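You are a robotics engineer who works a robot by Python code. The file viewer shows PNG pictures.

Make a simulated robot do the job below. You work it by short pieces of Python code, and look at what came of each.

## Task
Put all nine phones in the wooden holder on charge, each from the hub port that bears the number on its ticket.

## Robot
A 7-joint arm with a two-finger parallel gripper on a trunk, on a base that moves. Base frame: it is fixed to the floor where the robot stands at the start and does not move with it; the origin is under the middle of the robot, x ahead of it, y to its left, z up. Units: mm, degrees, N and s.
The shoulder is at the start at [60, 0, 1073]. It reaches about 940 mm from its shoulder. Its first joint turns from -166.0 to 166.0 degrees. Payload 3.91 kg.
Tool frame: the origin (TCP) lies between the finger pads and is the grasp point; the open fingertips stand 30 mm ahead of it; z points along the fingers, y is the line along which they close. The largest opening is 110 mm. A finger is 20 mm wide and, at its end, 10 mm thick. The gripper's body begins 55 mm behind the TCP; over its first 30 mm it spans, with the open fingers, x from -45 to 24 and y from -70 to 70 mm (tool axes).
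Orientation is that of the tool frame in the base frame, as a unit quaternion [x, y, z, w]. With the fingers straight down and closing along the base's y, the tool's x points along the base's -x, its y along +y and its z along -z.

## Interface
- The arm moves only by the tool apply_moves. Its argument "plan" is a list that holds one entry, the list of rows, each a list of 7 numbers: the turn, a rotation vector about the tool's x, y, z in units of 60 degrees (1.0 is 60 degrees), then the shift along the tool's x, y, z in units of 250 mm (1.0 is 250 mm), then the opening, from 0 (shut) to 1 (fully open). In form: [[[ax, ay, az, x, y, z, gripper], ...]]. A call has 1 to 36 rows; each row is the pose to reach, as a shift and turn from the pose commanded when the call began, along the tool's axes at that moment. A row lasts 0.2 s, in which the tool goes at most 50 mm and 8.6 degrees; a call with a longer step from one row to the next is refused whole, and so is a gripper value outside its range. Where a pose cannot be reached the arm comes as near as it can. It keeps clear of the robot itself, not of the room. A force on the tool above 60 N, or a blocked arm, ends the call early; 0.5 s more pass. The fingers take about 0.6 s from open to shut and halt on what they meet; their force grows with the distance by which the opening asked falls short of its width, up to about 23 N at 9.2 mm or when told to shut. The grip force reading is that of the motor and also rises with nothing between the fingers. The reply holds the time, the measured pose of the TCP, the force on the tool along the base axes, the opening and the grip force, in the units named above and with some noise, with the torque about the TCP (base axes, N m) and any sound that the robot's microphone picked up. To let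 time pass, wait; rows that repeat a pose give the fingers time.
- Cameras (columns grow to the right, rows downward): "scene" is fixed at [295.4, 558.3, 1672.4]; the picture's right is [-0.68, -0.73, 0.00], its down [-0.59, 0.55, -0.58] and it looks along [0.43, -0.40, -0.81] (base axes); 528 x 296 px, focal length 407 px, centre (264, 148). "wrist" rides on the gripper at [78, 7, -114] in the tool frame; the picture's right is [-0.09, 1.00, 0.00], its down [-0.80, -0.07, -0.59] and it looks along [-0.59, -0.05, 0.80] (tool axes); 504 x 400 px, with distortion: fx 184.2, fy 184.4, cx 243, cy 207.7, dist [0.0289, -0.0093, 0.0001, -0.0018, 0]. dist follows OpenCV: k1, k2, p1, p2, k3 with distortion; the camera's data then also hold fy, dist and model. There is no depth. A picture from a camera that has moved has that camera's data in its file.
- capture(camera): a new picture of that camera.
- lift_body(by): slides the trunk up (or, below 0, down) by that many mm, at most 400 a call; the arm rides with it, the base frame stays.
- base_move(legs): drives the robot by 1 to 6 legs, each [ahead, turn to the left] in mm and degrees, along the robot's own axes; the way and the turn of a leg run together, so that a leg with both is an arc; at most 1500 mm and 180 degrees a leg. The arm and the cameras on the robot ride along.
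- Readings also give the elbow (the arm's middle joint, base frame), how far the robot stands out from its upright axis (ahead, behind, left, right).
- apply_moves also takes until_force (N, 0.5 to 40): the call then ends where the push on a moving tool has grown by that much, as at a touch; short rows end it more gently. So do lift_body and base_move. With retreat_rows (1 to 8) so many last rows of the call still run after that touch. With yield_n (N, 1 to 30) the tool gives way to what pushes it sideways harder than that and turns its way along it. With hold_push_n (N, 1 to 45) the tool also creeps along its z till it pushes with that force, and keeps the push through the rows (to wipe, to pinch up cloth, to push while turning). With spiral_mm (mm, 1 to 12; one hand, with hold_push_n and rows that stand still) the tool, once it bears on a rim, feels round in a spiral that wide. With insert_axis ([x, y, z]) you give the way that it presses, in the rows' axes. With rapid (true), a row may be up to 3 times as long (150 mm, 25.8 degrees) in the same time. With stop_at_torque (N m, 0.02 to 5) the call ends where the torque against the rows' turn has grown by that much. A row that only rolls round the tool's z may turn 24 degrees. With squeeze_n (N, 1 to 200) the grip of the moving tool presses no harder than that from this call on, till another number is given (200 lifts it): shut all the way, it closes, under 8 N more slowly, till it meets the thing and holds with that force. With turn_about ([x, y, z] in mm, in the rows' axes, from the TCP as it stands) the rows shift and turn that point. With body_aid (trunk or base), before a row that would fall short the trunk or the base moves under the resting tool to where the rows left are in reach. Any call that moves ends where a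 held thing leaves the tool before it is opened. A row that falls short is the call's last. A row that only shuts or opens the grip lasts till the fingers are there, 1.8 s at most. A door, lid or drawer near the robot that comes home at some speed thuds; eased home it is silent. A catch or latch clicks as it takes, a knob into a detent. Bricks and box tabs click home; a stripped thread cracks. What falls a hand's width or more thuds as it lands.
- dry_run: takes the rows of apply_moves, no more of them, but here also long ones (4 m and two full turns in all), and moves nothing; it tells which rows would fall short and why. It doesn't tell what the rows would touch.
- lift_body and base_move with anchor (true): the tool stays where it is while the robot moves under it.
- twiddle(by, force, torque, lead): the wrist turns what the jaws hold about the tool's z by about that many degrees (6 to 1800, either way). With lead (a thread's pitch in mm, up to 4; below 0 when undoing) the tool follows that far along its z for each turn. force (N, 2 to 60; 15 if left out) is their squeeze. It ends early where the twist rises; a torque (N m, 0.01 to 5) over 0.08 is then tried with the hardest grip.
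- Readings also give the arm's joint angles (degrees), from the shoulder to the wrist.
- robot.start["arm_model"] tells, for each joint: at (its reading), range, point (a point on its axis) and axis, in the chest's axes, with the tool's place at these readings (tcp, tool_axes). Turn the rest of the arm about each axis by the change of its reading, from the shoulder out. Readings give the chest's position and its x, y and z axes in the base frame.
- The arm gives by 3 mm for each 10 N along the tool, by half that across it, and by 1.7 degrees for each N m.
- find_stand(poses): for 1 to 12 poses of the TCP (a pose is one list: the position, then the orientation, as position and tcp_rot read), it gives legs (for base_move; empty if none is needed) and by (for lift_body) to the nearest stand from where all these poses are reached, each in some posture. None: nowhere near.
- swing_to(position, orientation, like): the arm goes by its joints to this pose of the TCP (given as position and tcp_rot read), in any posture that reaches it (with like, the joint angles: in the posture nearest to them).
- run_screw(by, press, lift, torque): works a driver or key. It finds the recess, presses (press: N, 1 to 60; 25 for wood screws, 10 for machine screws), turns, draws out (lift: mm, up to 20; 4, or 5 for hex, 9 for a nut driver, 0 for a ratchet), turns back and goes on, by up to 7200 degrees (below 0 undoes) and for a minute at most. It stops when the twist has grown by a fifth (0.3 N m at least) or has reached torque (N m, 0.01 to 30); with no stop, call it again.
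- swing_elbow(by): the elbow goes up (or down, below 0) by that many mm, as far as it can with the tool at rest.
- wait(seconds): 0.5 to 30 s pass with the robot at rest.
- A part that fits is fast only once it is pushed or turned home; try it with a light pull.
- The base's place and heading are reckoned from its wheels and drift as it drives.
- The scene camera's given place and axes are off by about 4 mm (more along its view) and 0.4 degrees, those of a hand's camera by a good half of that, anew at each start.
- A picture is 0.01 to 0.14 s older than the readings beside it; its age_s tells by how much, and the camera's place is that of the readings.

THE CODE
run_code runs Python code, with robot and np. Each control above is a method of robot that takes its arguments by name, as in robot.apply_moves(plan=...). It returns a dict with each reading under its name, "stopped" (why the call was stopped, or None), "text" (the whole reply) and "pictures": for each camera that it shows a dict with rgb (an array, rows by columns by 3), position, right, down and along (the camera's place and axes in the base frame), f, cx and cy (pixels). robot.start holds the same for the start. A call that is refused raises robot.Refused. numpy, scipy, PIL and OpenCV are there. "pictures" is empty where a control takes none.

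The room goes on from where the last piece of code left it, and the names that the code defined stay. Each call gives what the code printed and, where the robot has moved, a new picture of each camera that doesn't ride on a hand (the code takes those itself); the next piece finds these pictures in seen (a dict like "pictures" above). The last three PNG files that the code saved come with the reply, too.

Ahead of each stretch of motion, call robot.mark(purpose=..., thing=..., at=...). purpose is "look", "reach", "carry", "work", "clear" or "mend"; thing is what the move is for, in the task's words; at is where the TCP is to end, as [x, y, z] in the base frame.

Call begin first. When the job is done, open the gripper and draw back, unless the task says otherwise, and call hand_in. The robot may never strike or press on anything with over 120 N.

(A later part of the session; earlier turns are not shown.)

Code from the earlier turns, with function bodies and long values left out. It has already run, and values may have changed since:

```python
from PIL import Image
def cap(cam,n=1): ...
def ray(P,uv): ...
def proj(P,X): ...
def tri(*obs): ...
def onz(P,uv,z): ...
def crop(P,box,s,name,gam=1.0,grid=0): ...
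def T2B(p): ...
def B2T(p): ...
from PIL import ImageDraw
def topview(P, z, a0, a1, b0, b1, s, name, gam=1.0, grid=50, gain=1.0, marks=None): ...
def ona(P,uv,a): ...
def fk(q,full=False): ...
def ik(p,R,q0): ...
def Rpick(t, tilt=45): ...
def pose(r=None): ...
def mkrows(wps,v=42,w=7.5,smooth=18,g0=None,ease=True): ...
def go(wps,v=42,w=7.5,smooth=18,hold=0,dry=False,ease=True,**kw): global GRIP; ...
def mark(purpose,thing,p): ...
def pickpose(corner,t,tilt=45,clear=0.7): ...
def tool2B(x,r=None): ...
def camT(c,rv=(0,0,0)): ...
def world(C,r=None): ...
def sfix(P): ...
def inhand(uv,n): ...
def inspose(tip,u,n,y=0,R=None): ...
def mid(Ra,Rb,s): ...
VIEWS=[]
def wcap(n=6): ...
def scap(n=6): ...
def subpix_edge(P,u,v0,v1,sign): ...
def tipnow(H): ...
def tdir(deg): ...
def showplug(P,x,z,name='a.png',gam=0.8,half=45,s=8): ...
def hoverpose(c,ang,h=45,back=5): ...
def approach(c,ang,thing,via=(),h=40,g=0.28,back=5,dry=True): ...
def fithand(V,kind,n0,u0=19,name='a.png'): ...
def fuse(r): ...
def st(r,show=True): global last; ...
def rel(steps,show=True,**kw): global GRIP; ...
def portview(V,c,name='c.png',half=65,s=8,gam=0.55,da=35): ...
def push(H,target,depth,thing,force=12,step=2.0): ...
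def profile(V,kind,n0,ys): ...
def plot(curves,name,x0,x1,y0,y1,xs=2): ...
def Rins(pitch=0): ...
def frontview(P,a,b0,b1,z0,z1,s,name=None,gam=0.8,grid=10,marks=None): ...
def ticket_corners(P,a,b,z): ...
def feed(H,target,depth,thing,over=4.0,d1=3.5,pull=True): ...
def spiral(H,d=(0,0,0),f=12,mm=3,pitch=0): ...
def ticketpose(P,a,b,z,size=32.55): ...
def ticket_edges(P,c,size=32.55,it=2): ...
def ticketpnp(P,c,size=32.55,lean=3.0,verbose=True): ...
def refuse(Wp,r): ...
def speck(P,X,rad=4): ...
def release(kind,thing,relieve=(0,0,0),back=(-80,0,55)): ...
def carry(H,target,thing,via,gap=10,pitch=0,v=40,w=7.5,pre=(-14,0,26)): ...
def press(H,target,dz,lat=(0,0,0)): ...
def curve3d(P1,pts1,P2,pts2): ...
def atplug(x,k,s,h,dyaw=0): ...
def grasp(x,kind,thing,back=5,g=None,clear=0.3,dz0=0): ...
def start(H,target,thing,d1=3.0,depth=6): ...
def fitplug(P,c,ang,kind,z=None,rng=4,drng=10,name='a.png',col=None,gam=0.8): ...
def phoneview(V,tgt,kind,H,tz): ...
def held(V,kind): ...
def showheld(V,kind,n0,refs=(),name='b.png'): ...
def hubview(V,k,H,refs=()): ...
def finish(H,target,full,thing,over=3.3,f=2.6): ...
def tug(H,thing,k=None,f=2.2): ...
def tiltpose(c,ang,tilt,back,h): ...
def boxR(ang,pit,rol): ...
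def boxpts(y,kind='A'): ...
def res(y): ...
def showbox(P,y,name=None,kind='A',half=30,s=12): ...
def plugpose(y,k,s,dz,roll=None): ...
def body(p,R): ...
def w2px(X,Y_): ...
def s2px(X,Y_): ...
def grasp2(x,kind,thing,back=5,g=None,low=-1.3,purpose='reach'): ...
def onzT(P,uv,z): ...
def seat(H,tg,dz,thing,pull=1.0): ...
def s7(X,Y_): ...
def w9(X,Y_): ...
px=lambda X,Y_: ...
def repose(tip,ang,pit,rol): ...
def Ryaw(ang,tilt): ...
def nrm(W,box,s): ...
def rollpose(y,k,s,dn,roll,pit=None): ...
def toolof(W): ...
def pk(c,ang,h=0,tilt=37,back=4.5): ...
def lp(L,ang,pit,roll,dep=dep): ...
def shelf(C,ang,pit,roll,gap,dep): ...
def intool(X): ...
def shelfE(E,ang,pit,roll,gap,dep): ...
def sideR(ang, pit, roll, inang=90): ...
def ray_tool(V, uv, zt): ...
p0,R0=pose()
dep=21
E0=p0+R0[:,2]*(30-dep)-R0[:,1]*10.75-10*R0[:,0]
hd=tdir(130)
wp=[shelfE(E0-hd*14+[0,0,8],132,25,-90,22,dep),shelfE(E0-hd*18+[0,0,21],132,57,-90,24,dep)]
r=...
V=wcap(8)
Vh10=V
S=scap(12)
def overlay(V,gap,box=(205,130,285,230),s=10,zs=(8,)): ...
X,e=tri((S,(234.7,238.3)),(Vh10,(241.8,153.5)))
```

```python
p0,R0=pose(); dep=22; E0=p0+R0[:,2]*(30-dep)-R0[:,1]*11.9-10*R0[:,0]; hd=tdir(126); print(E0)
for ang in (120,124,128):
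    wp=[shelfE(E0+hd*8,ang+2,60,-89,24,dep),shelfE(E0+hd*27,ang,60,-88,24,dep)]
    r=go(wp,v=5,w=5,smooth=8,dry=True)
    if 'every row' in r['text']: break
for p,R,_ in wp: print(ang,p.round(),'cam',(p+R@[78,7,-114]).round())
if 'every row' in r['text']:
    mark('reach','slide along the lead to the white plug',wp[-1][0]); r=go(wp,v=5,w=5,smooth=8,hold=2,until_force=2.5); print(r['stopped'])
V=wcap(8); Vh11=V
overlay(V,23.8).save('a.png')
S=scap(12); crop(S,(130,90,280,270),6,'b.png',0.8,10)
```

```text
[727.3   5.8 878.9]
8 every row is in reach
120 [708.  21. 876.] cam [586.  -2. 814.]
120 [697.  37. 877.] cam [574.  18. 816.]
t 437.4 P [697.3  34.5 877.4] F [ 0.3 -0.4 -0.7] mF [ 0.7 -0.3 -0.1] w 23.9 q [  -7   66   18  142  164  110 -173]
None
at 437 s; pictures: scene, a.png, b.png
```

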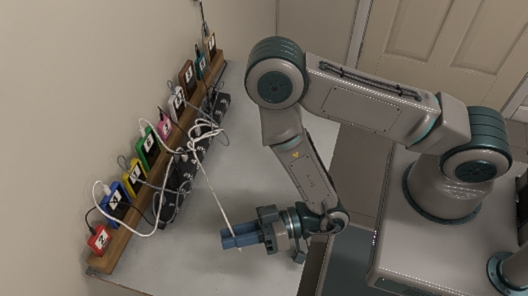

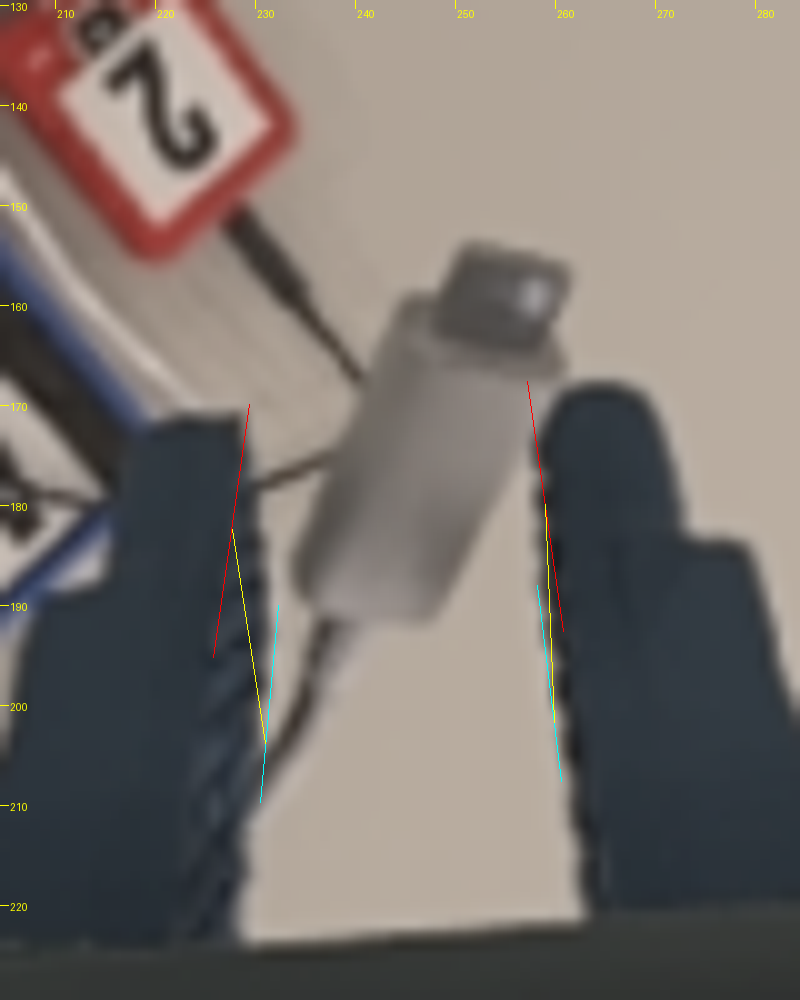

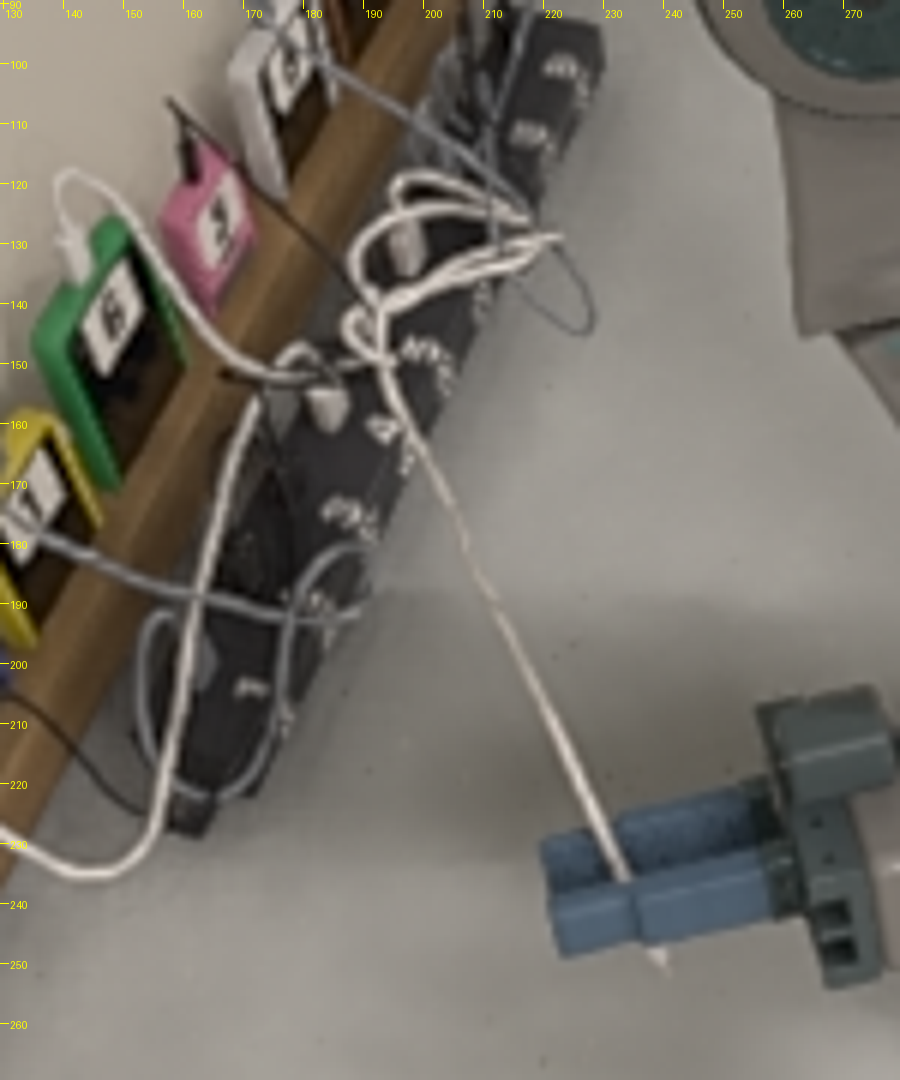

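```python
p,R=pose()
for zt in (-4,0,4,8):
    f=ray_tool(Vh11,(252.6,162.8),zt); q=ray_tool(Vh11,(240.8,189),zt); print(zt,f,q,np.linalg.norm(f-q), 'w %.1f %.1f'%(np.linalg.norm(ray_tool(Vh11,(244.3,159.3),zt)-ray_tool(Vh11,(260.8,166.5),zt)),np.linalg.norm(ray_tool(Vh11,(233.8,186.5),zt)-ray_tool(Vh11,(247.5,191.5),zt))))
X,e=tri((S,(240.2,251.3)),(Vh11,(255.8,156))); print('tip',intool(B2T(X)),e)
for zt in (30,14,10,5,0): print(zt,proj(S,T2B(np.array([p+R@[-10,-11.9,zt]])))[0].round(1))
crop(S,(210,215,255,260),20,'a.png',0.8,5)
# wall distance from the outlet's cord and the table edge
print([ (i,B2T(VIEWS[i]['position']).round()) for i in range(148,165)])
```

```text
-4 [29.1  7.7 -4. ] [10.5 -1.7 -4. ] 20.86280428676874 w 11.8 10.4
0 [27.4  7.8 -0. ] [ 8.1 -2.   0. ] 21.607489624868233 w 12.2 10.8
4 [25.7  7.8  4. ] [ 5.8 -2.3  4. ] 22.35217496296773 w 12.6 11.2
8 [24.   7.9  8. ] [ 3.4 -2.5  8. ] 23.096860301067174 w 13.0 11.5
tip [32.   9.2 -3.4] [array([-0. ,  0.7]), array([-1.2,  2. ])]
30 [219.8 233.6]
14 [227.3 231.8]
10 [229.2 231.4]
5 [231.5 230.8]
0 [233.9 230.3]
[(148, array([ 803., -202.,  958.])), (149, array([ 805., -394.,  986.])), (150, array([ 818., -407.,  944.])), (151, array([ 812., -424.,  974.])), (152, array([ 809., -425.,  963.])), (153, array([ 808., -426.,  956.])), (154, array([ 809., -426.,  957.])), (155, array([ 809., -426.,  958.])), (156, array([ 850., -408.,  985.])), (157, array([ 852., -408.,  944.])), (158, array([ 811., -505.,  987.])), (159, array([ 811., -504.,  979.])), (160, array([ 810., -504.,  973.])), (161, array([ 810., -503.,  976.])), (162, array([ 811., -503.,  977.])), (163, array([ 693., -231., 1067.])), (164, array([ 806., -148.,  950.]))]
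at 437 s; pictures: a.png
```

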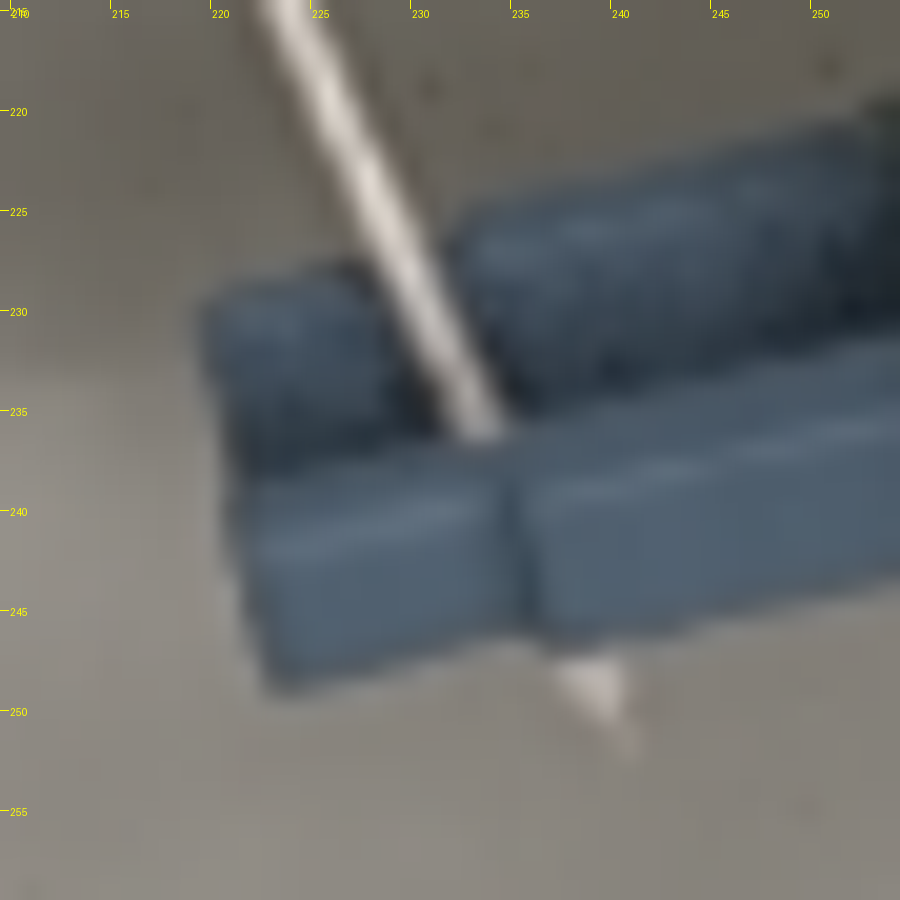

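```python
p0,R0=pose(); dep=23.5; E0=p0+R0[:,2]*(30-dep)-R0[:,1]*11.9-10*R0[:,0]; hd=tdir(128); print(E0)
wp=[shelfE(E0-hd*7+[0,0,-4],128,45,-88,23,dep),shelfE(E0-hd*9+[0,0,-14],134,14,-85,20,dep)]
r=go(wp,v=6,w=5,smooth=8,dry=True)
for p,R,_ in wp:
    B=np.array([p+R@[x_,y_,z_] for z_ in(-55,-100) for x_,y_ in[(-25,-58),(-25,58),(24,58),(24,-58),(-45,25),(-45,-25)]]); print(p.round(),'low body %.0f'%B[:,2].min(),'cam',(p+R@[78,7,-114]).round())
if 'every row' in r['text']:
    mark('reach','lay the white plug on the lower finger',wp[-1][0]); r=go(wp,v=6,w=5,smooth=8,hold=2); print(r['stopped'])
V=wcap(8); Vh12=V
overlay(V,r['grip_width']).save('a.png')
S=scap(12); crop(S,(130,90,280,270),6,'b.png',0.8,10)
```

```text
[710.8  24.7 879.8]
11 every row is in reach
[701.  27. 877.] low body 821 cam [572.   3. 831.]
[704.  22. 874.] low body 817 cam [567.  -2. 872.]
t 440.0 P [701.9  26.  873.4] F [ 0.7 -0.8 -1.1] mF [-0.1 -0.2  0. ] w 20.7 q [   7   64   20  141  143   91 -133]
None
at 440 s; pictures: scene, a.png, b.png
```

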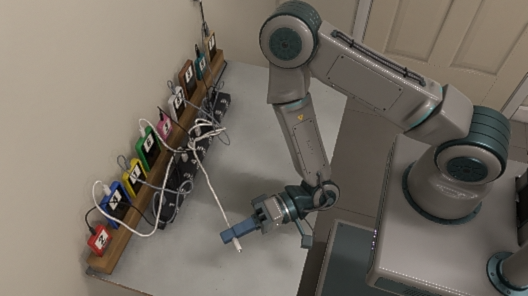

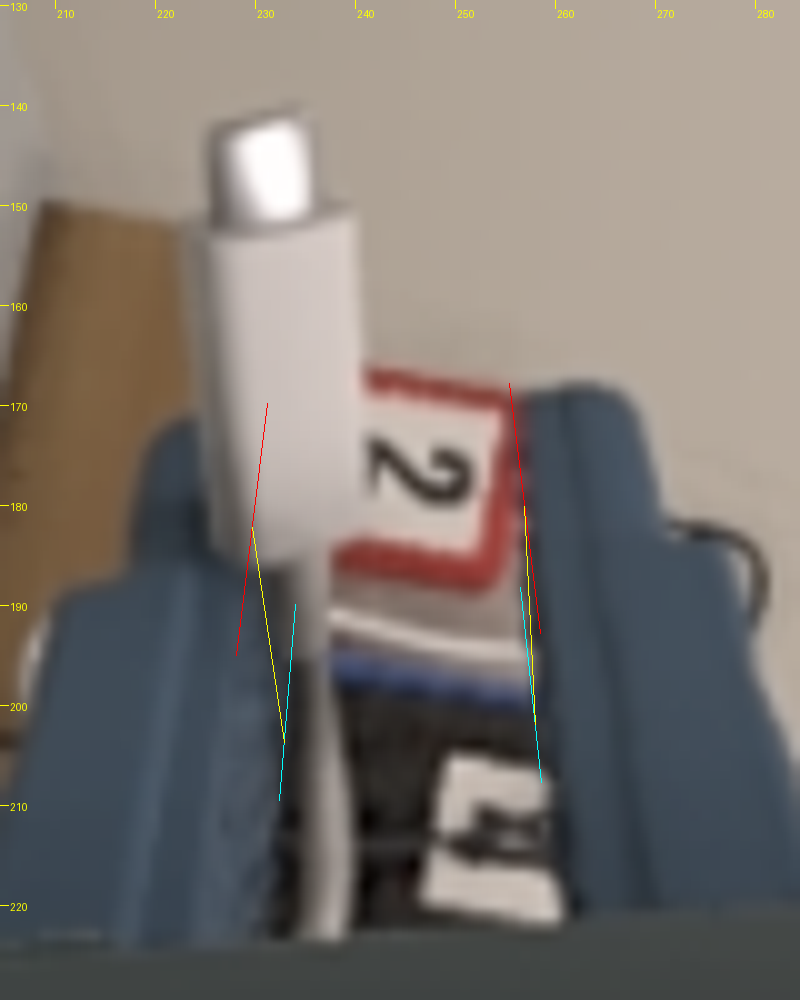

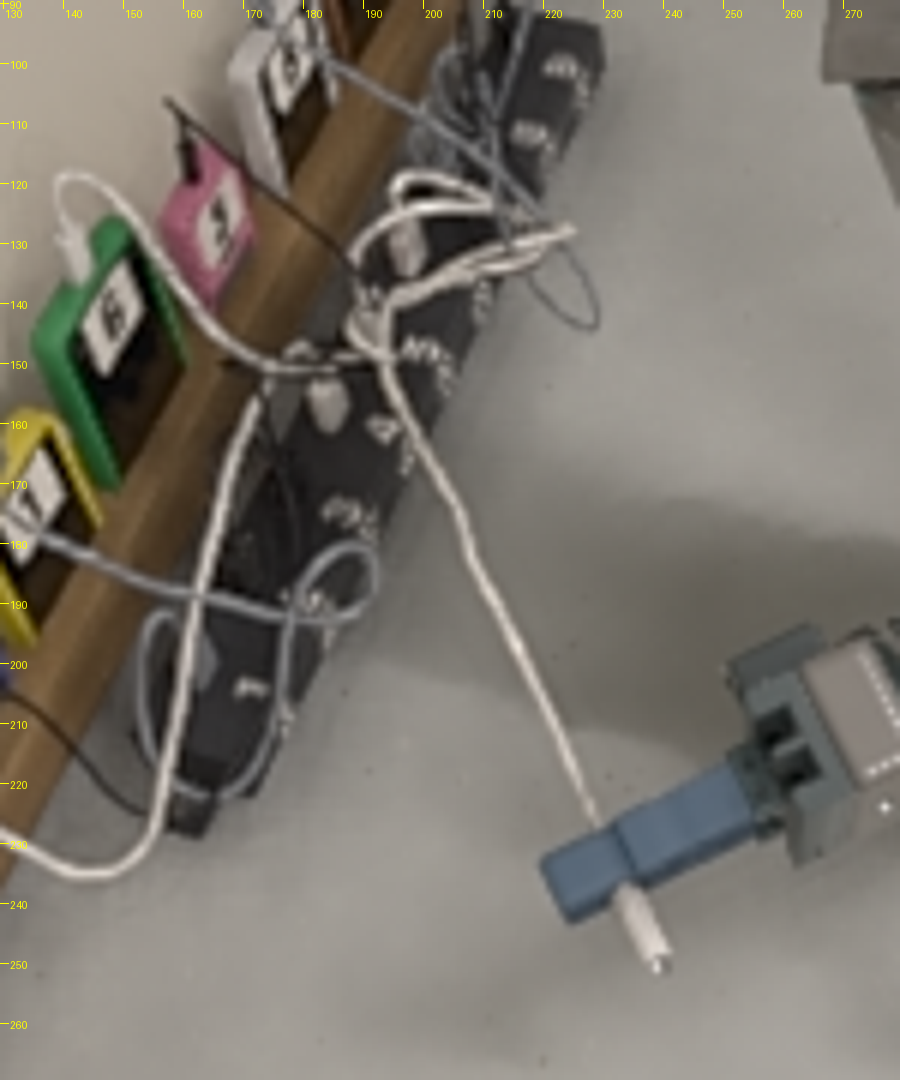

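```python
p0,R0=pose(); dep=24; E0=p0+R0[:,2]*(30-dep)-R0[:,1]*10.35-10*R0[:,0]; hd=tdir(129); print(E0)
def lows(p,R,gap=24):
    B=np.array([p+R@[x_,y_,z_] for z_ in(-55,-100) for x_,y_ in[(-25,-58),(-25,58),(24,58),(24,-58),(-45,25),(-45,-25)]])
    Fg=np.array([p+R@[x_,sg*(gap/2+k),z_] for x_ in(-10,10) for sg in(-1,1) for k,z_ in[(0,30),(10,30),(15,5)]])
    return 'low body %.0f finger %.0f cam %.0f'%(B[:,2].min(),Fg[:,2].min(),(p+R@[78,7,-114])[2])
def Ez(d,z): q=E0+hd*d; q[2]=z; return q
wp=[shelfE(Ez(-9,865),134,36,-79,22,dep),shelfE(Ez(-13,848),134,54,-68,23,dep),shelfE(Ez(-15,818),134,51,-60,23,dep)]
for p,R,_ in wp: print(p.round(),lows(p,R,23))
r=go(wp,v=8,w=5,smooth=8,dry=True)
```

```text
[714.1  20.7 865.3]
[706.  21. 869.] low body 820 finger 841 cam 851
[707.  17. 849.] low body 820 finger 819 cam 837
[709.  16. 821.] low body 800 finger 787 cam 829
14 every row is in reach
at 440 s; pictures: scene
```

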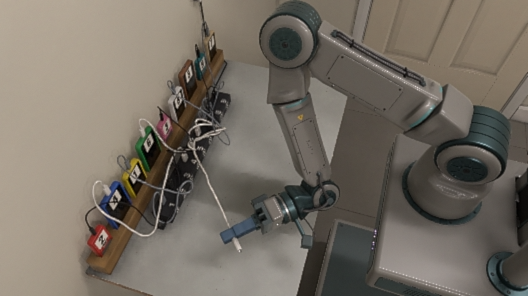

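```python
mark('reach','work the white plug in between the pads',wp[-1][0]); r=go(wp,v=8,w=5,smooth=8,hold=2); print(r['stopped'])
V=wcap(8); Vh13=V
overlay(V,r['grip_width'],box=(200,115,290,230),s=8).save('a.png')
S=scap(12); crop(S,(130,90,280,270),6,'b.png',0.8,10)
```

```text
t 443.3 P [709.7  15.2 820.3] F [-0.3 -1.1 -0.3] mF [ 0.6 -0.3 -0.2] w 22.6 q [  -9   53    6  140  153   69 -153]
None
at 443 s; pictures: scene, a.png, b.png
```

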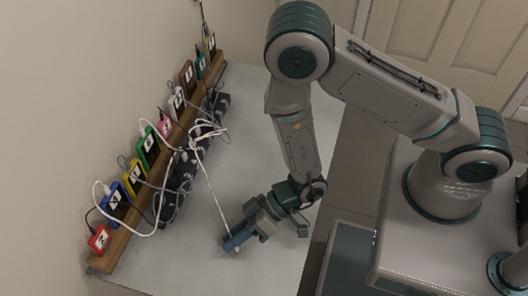

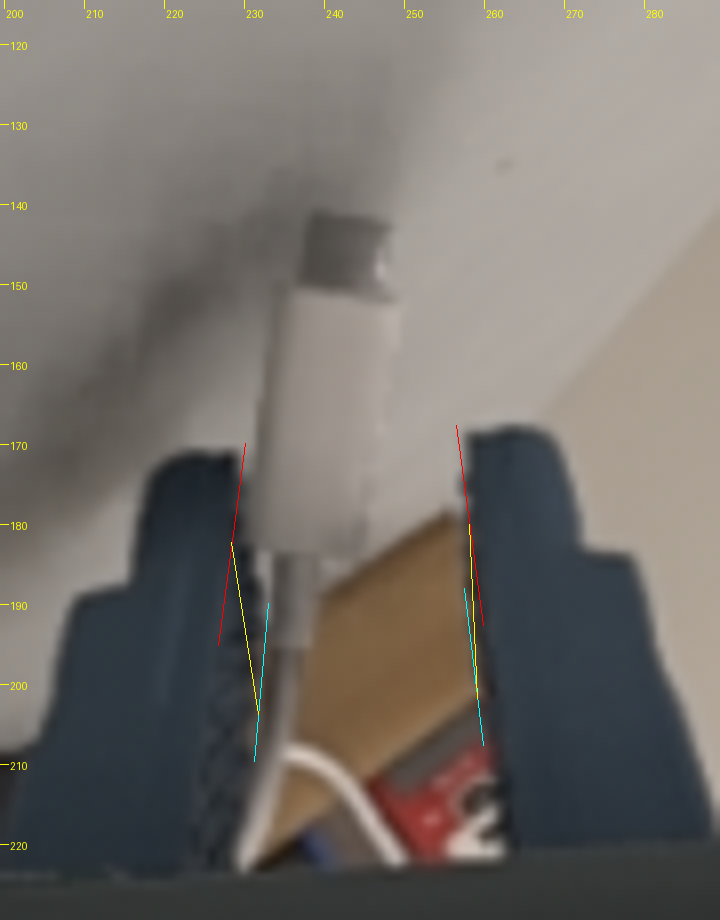

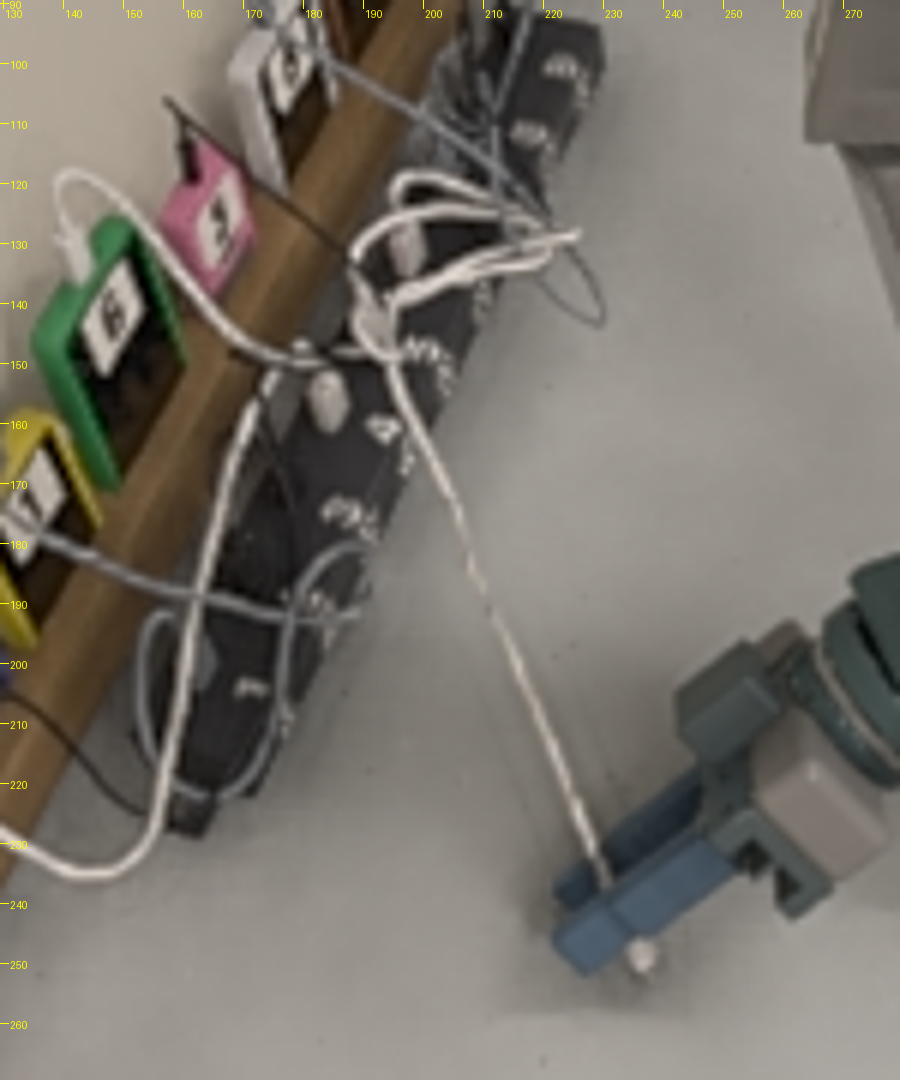

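```python
p0,R0=pose(); p=p0+tdir(131)*18+[0,0,-2.5]
r=go([(p,R0,23/110)],v=4,dry=True)
mark('reach','work the white plug in between the pads',p); r=go([(p,R0,23/110)],v=4,hold=2,until_force=2.5); print(r['stopped'])
V=wcap(8); Vh14=V
overlay(V,r['grip_width'],box=(200,115,290,230),s=8).save('a.png')
S=scap(12); crop(S,(130,90,280,270),6,'b.png',0.8,10)
```

```text
7 every row is in reach
t 445.3 P [698.4  28.3 818.1] F [-0.6 -1.1  0.3] mF [ 0.6 -0.6 -0. ] w 22.6 q [ -11   54    7  141  157   71 -154]
None
at 445 s; pictures: scene, a.png, b.png
```

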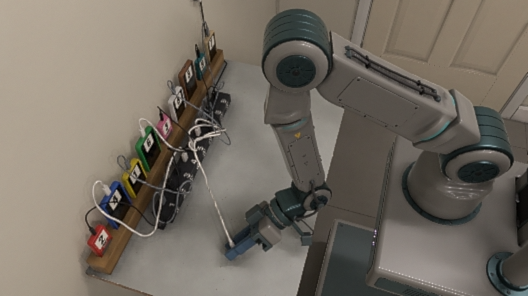

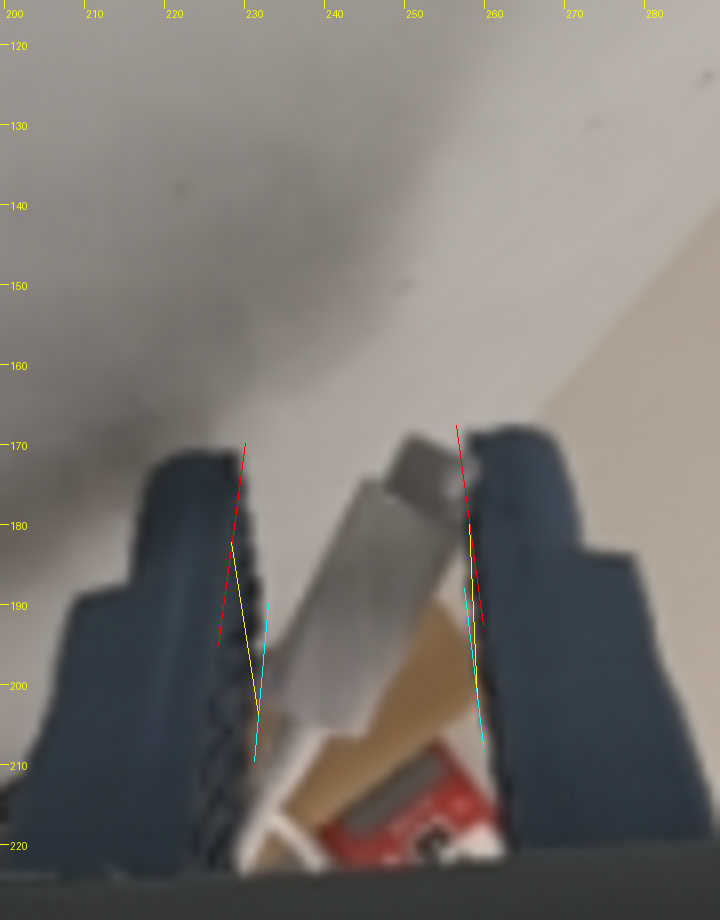

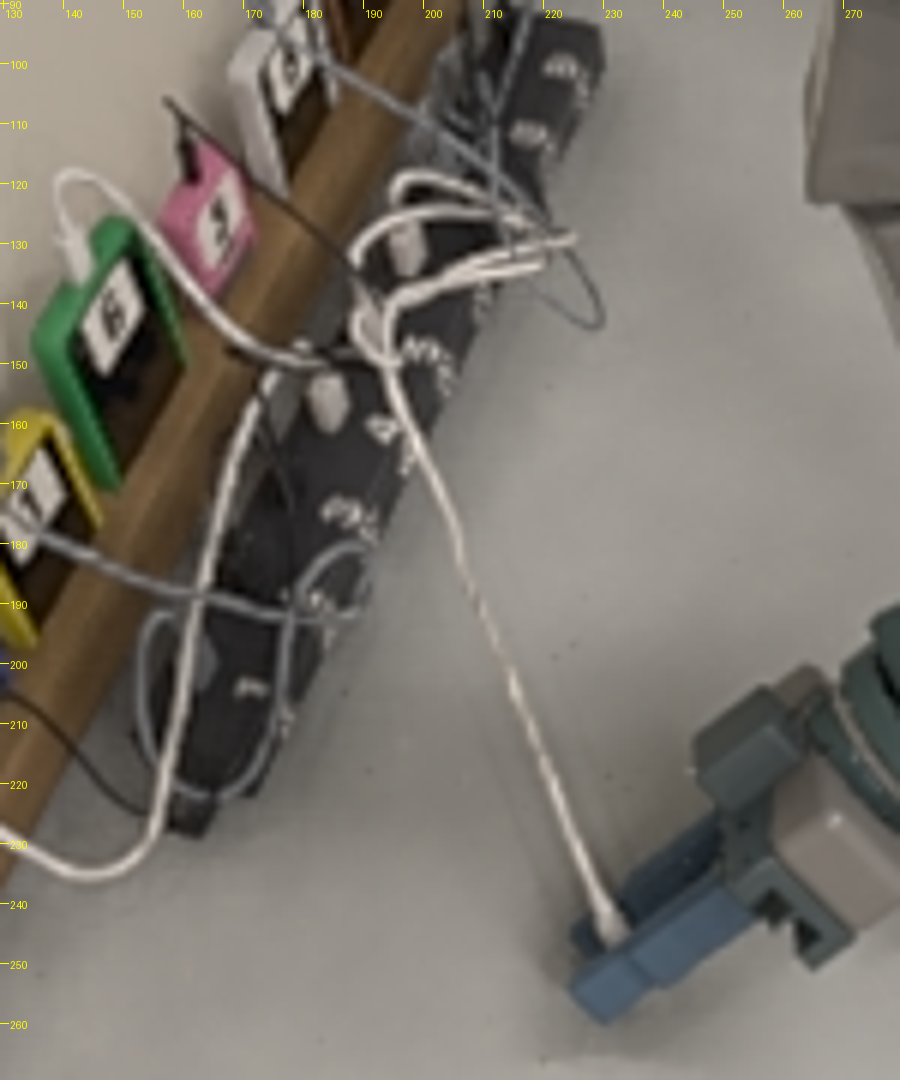

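```python
p,R=pose(); V=wcap(16); S=scap(24)
overlay(V,22.6,box=(220,160,270,225),s=16,zs=(8,14)).save('a.png')
for zt in (4,8,12,16,20):
    f=ray_tool(V,(251.3,177.5),zt); q=ray_tool(V,(239.2,204),zt); print(zt,f,q,'%.1f'%np.linalg.norm(f-q),'corner',ray_tool(V,(233.7,202),zt),'w %.1f'%np.linalg.norm(ray_tool(V,(233.7,202),zt)-ray_tool(V,(245,206),zt)))
X,e=tri((S,(230.7,242.5)),(V,(239.2,204))); print('rear',intool(B2T(X)),e)
I=crop(S,(215,228,250,263),26,None,0.8,5); D=ImageDraw.Draw(I)
for y,col in((-11.3,'red'),(11.3,'cyan')):
    q=(proj(S,T2B(np.array([p+R@np.array(k,float) for k in [(-10,y,-10),(-10,y,30),(10,y,30),(10,y,-10)]])))-[215,228]+.5)*26; D.line([tuple(k) for k in q],fill=col)
for zt in(20,10,0):
    q=(proj(S,T2B(np.array([p+R@[-10,-11.3,zt]])))[0]-[215,228]+.5)*26; D.ellipse([q[0]-3,q[1]-3,q[0]+3,q[1]+3],fill='yellow')
I.save('b.png')
```

```text
4 [14.7  6.2  4. ] [-7.9 -4.9  4. ] 25.1 corner [-5.6 -9.   4. ] w 9.8
8 [12.6  6.2  8. ] [-10.7  -5.2   8. ] 26.0 corner [-8.3 -9.5  8. ] w 10.1
12 [10.5  6.2 12. ] [-13.5  -5.6  12. ] 26.8 corner [-11.1 -10.   12. ] w 10.4
16 [ 8.5  6.2 16. ] [-16.4  -6.   16. ] 27.7 corner [-13.8 -10.5  16. ] w 10.8
20 [ 6.4  6.2 20. ] [-19.2  -6.3  20. ] 28.5 corner [-16.6 -11.   20. ] w 11.1
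rear [-12.2  -5.9   8.7] [array([0. , 0.4]), array([-0.6,  1. ])]
at 445 s; pictures: a.png, b.png
```

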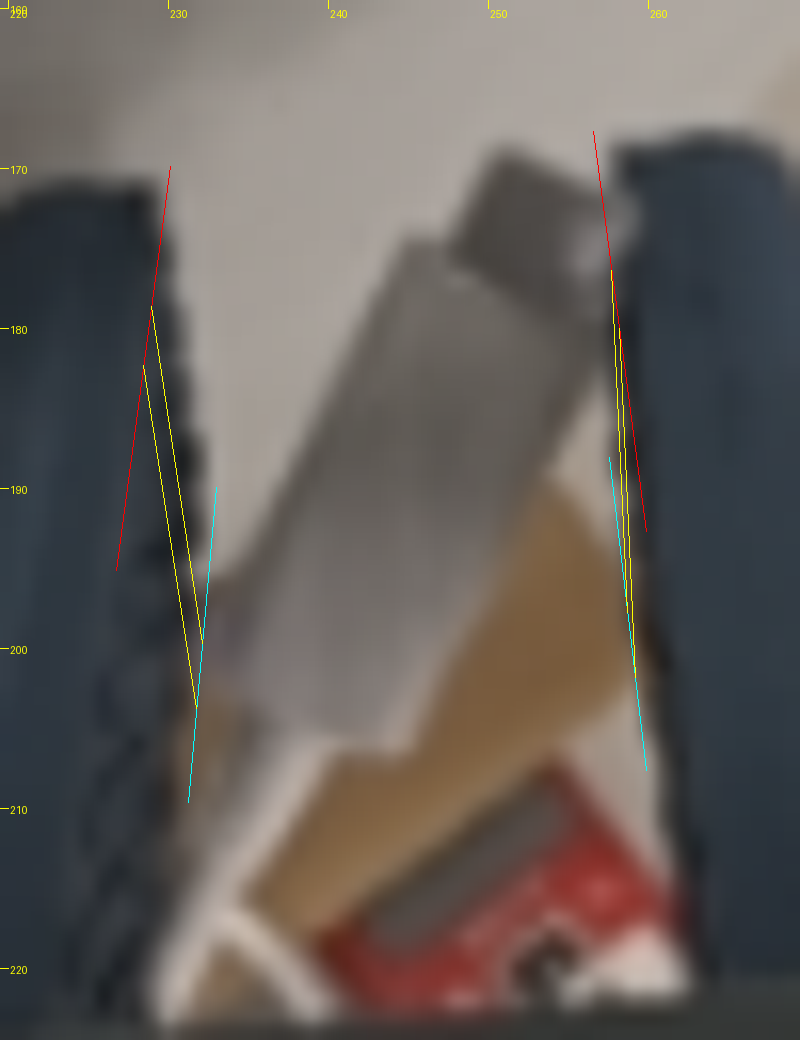

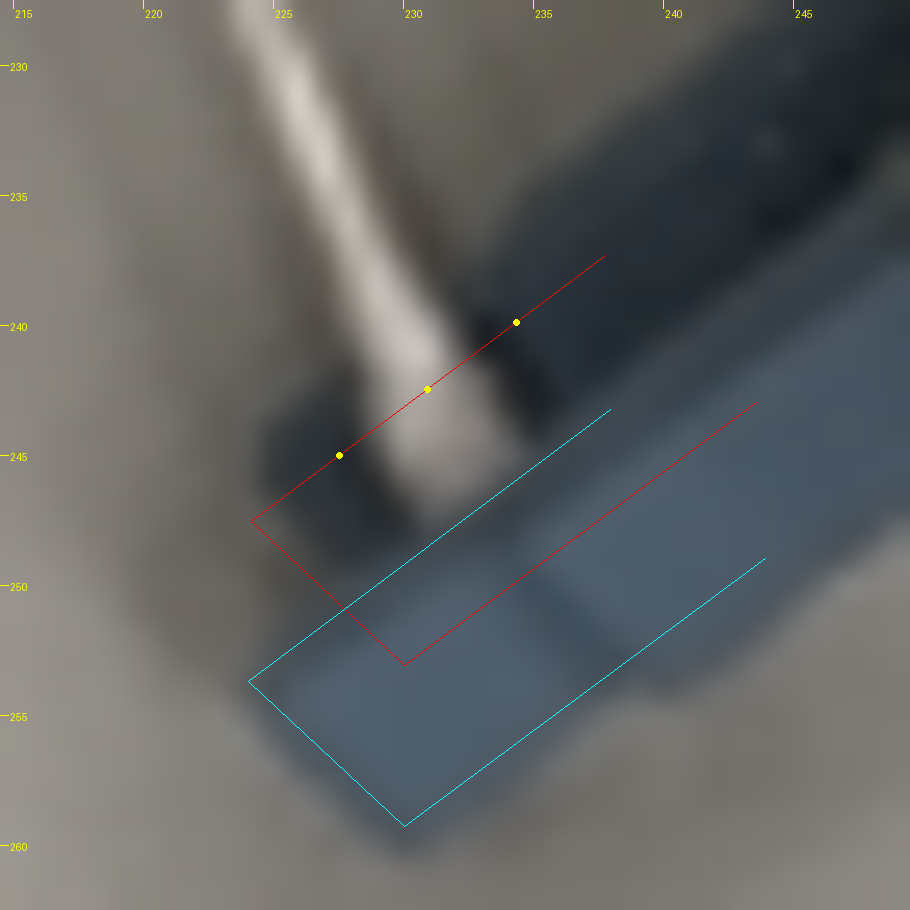

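```python
p0,R0=pose(); dep=21.5; E0=p0+R0[:,2]*(30-dep)-R0[:,1]*11.3-10*R0[:,0]; hd=tdir(131); print(E0)
wp=[shelfE(Ez(-12,E0[2]+1),134,50,-60,23,dep),shelfE(Ez(-17,E0[2]+1),134,34,-60,23,dep)]
for p,R,_ in wp: print(p.round(),lows(p,R,23))
r=go(wp,v=5,w=5,smooth=6,dry=True)
if 'every row' in r['text']:
    mark('reach','lay the white plug on the lower finger',wp[-1][0]); r=go(wp,v=5,w=5,smooth=6,hold=1)
V=wcap(12); Vh15=V
overlay(V,r['grip_width'],box=(215,150,275,225),s=12,zs=(8,14)).save('a.png')
S=scap(12); crop(S,(205,220,255,265),18,'b.png',0.8,10)
```

```text
[714.5  22.9 814.5]
[706.  20. 820.] low body 799 finger 786 cam 829
[712.  17. 823.] low body 797 finger 788 cam 847
8 every row is in reach
t 447.5 P [710.7  16.8 822.7] F [-0.2  0.5 -0.3] mF None w 22.5 q [  -5   53   11  140  154   67 -139]
at 448 s; pictures: scene, a.png, b.png
```

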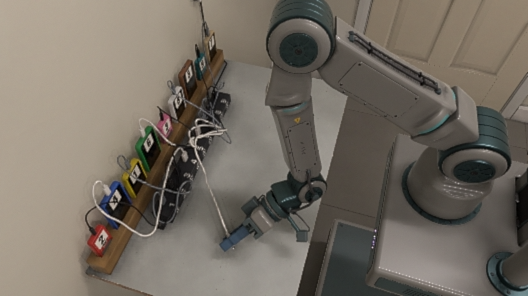

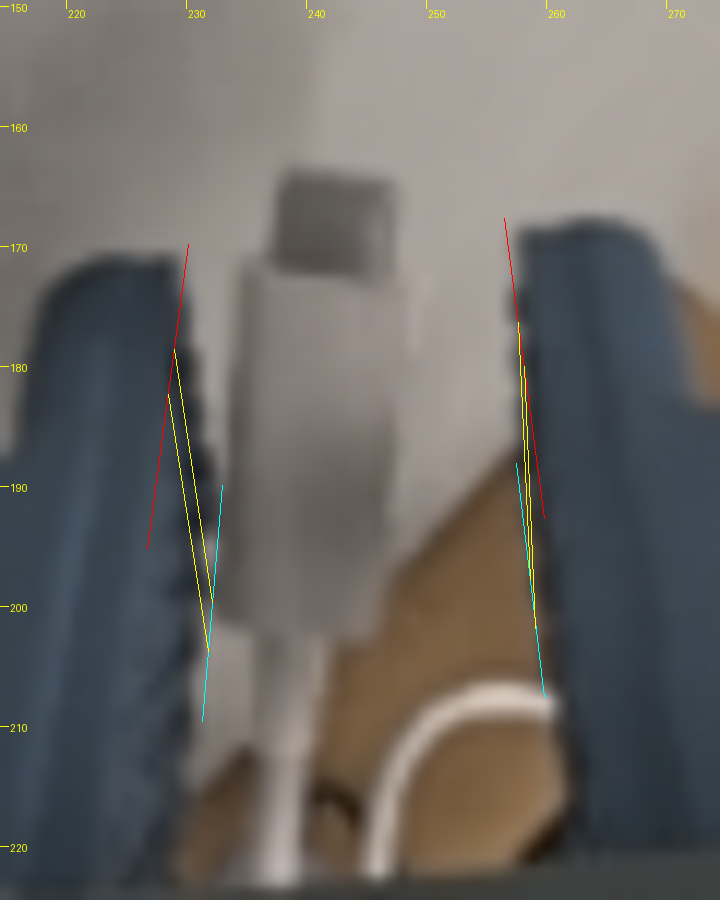

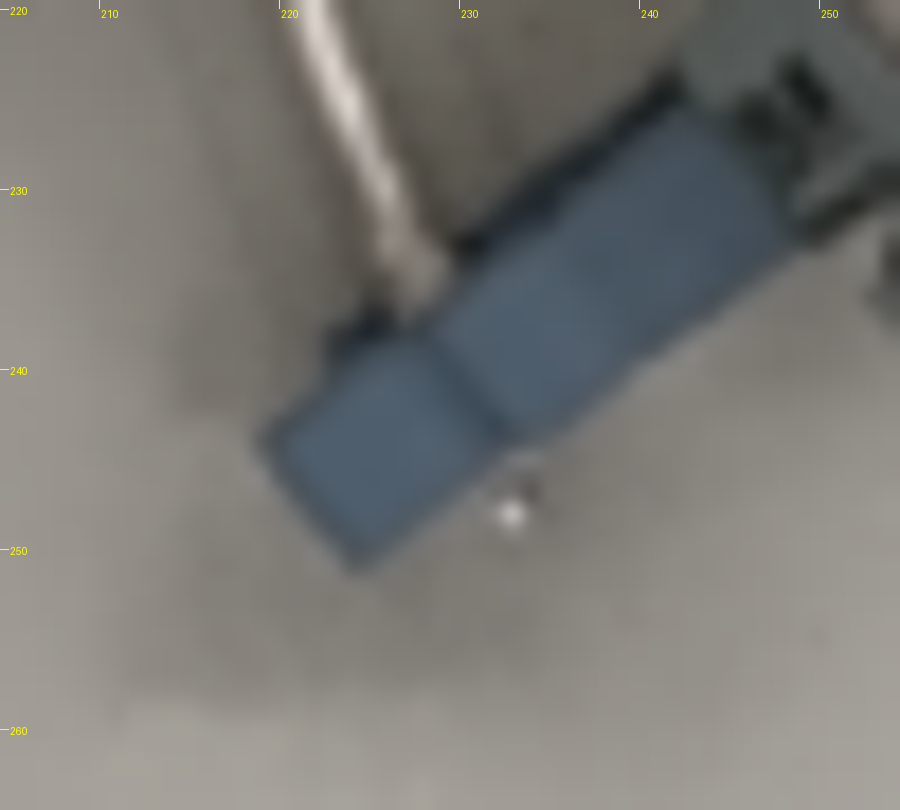

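```python
p0,R0=pose(); dep=21; E0=p0+R0[:,2]*(30-dep)-R0[:,1]*11.25-10*R0[:,0]
pa=shelfE(Ez(-1,E0[2]),134,28,-59,15,dep); pb=shelfE(Ez(-1,E0[2]),134,27,-59,12.5,dep)
print(lows(pa[0],pa[1],15),lows(pb[0],pb[1],12))
mark('reach','small plug of the lead from port 5',pb[0])
r=go([pa,(pb[0],pb[1],0.02)],v=4,w=3.5,smooth=0,ease=False)
r=rel([((0,0,0),0),((0,0,0),0)]); print(r['gripper_force'])
V=wcap(16); Vk=V
overlay(V,r['grip_width'],box=(215,150,275,225),s=12,zs=(8,14)).save('a.png')
S=scap(16); crop(S,(205,220,255,265),18,'b.png',0.8,10)
```

```text
low body 796 finger 788 cam 854 low body 795 finger 789 cam 854
t 448.4 P [713.   13.5 821.1] F [-0.1  1.  -0.1] mF None w 10.8 q [  -3   53   12  140  154   64 -134]
t 449.0 P [713.6  13.6 821.3] F [-0.4  0.2  0.5] mF [-0.1 -0.  -0.3] w 10.8 q [  -3   53   12  139  154   65 -134]
21.7
at 449 s; pictures: scene, a.png, b.png
```

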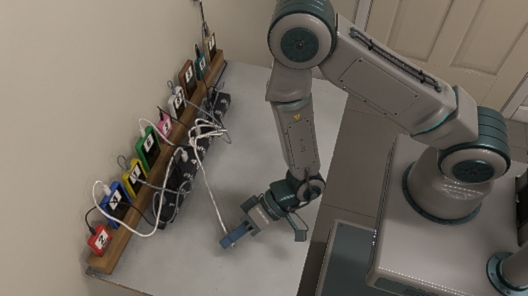

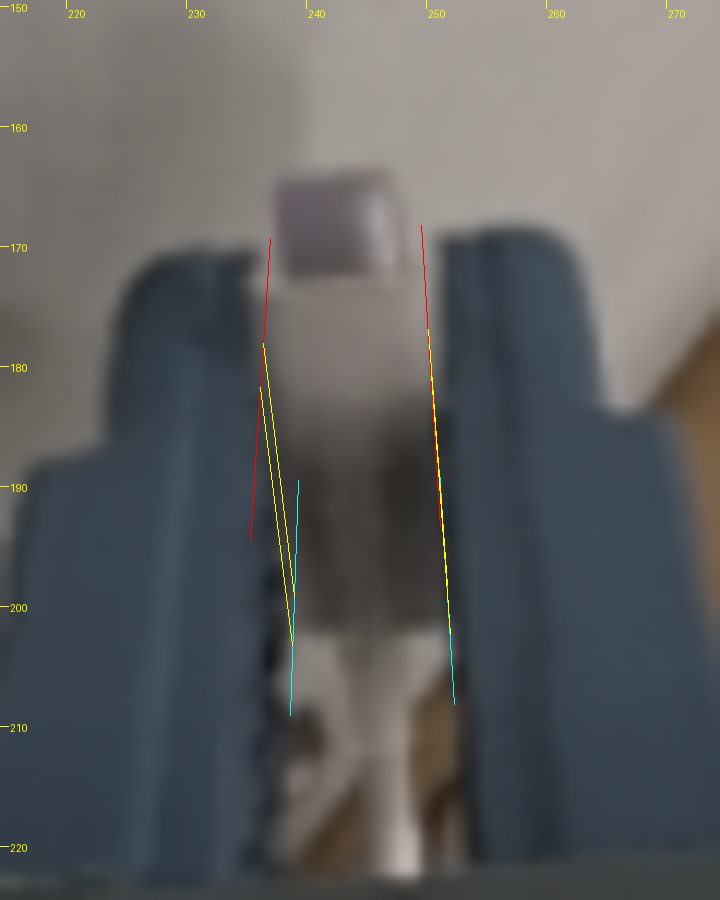

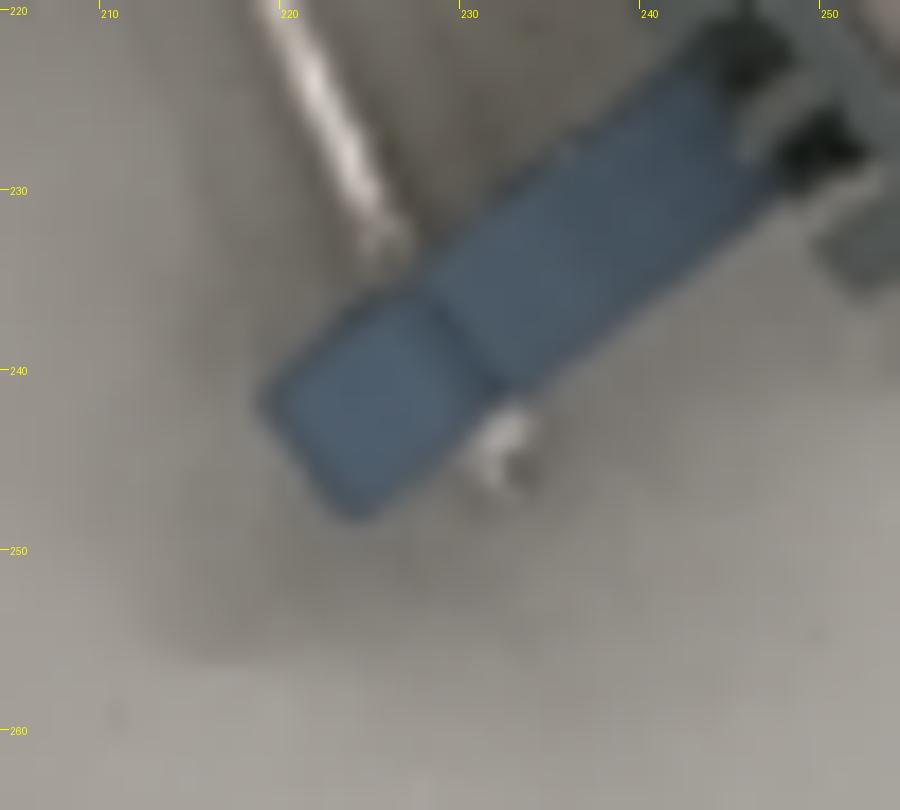

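```python
S=scap(60); Sk=S; p,R=pose(); pk_,Rk=p.copy(),R.copy()
print('scene view dir in tool',R.T@(p-B2T(S['position']))/np.linalg.norm(p-B2T(S['position'])))
def tpx(P,q,p=None,R=None):
    if p is None: p,R=pose()
    return proj(P,T2B(np.array([p+R@np.array(k,float) for k in q])))
def plugfit(alpha,zc,V=Vk):
    # slide the plug along its axis until its rear near edge meets the picture; return rows of front edge and tip
    d=np.array([np.sin(np.radians(alpha)),0,np.cos(np.radians(alpha))]); n=np.array([d[2],0,-d[0]]); c=np.array([0,0,zc])
    from scipy.optimize import brentq
    s=brentq(lambda s:tpx(V,[c+d*s+n*3.1])[0][1]-202.3,-30,10)
    return c+d*s,d,n,tpx(V,[c+d*(s+24.6)+n*3.1,c+d*(s+31.1)-n*1.25])[:,1]
for al in (70,76,82,88):
    for zc in (7,10,13):
        rear,d,n,rows=plugfit(al,zc); print(al,zc,'rear',rear,'tip',rear+d*31.1,'front/tip rows',rows.round(2))
box=(214,222,244,254); s=30
I=crop(S,box,s,None,0.8,2); D=ImageDraw.Draw(I)
def L(q,col): D.line([tuple(k) for k in (tpx(S,q)-box[:2]+.5)*s],fill=col)
L([(-10,15.4,5),(-10,15.4,30),(10,15.4,30),(10,15.4,5),(-10,15.4,5)],'red'); L([(-10,20.4,-40),(-10,20.4,5),(10,20.4,5),(10,20.4,-40)],'orange'); L([(-10,-15.4,5),(-10,-15.4,30),(10,-15.4,30),(10,-15.4,5)],'cyan')
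rear,d,n,_=plugfit(80,10)
L([rear+n*3.1,rear+d*24.6+n*3.1,rear+d*24.6-n*3.1,rear-n*3.1,rear+n*3.1],'yellow'); L([rear-d*10,rear+d*31.1],'lime')
I.save('a.png')
I2=Image.new('RGB',(1200,700)); I2.paste(crop(Vk,(232,158,256,208),14,None,1.0,2),(0,0)); I2.paste(crop(VIEWS[106],(232,158,256,208),14,None,0.8,2),(400,0)); I2.paste(crop(VIEWS[107],(232,158,256,208),14,None,0.8,2),(800,0)); I2.save('b.png')
```

```text
scene view dir in tool [ 0.  -0.9  0.4]
70 7 rear [-6.2  0.   4.7] tip [23.   0.  15.4] front/tip rows [170.2 160.9]
70 10 rear [-7.9  0.   7.1] tip [21.3  0.  17.8] front/tip rows [170.9 161.8]
70 13 rear [-9.6  0.   9.5] tip [19.7  0.  20.2] front/tip rows [171.6 162.6]
76 7 rear [-6.3  0.   5.4] tip [23.9  0.  12.9] front/tip rows [170.9 160.9]
76 10 rear [-8.1  0.   8. ] tip [22.1  0.  15.5] front/tip rows [171.6 161.9]
76 13 rear [-9.9  0.  10.5] tip [20.3  0.  18.1] front/tip rows [172.3 162.8]
82 7 rear [-6.4  0.   6.1] tip [24.4  0.  10.4] front/tip rows [172.  161.4]
82 10 rear [-8.3  0.   8.8] tip [22.5  0.  13.2] front/tip rows [172.7 162.4]
82 13 rear [-10.2   0.   11.6] tip [20.6  0.  15.9] front/tip rows [173.4 163.4]
88 7 rear [-6.6  0.   6.8] tip [24.5  0.   7.9] front/tip rows [173.5 162.5]
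88 10 rear [-8.6  0.   9.7] tip [22.5  0.  10.8] front/tip rows [174.2 163.5]
88 13 rear [-10.6   0.   12.6] tip [20.4  0.  13.7] front/tip rows [174.9 164.5]
at 449 s; pictures: a.png, b.png
```

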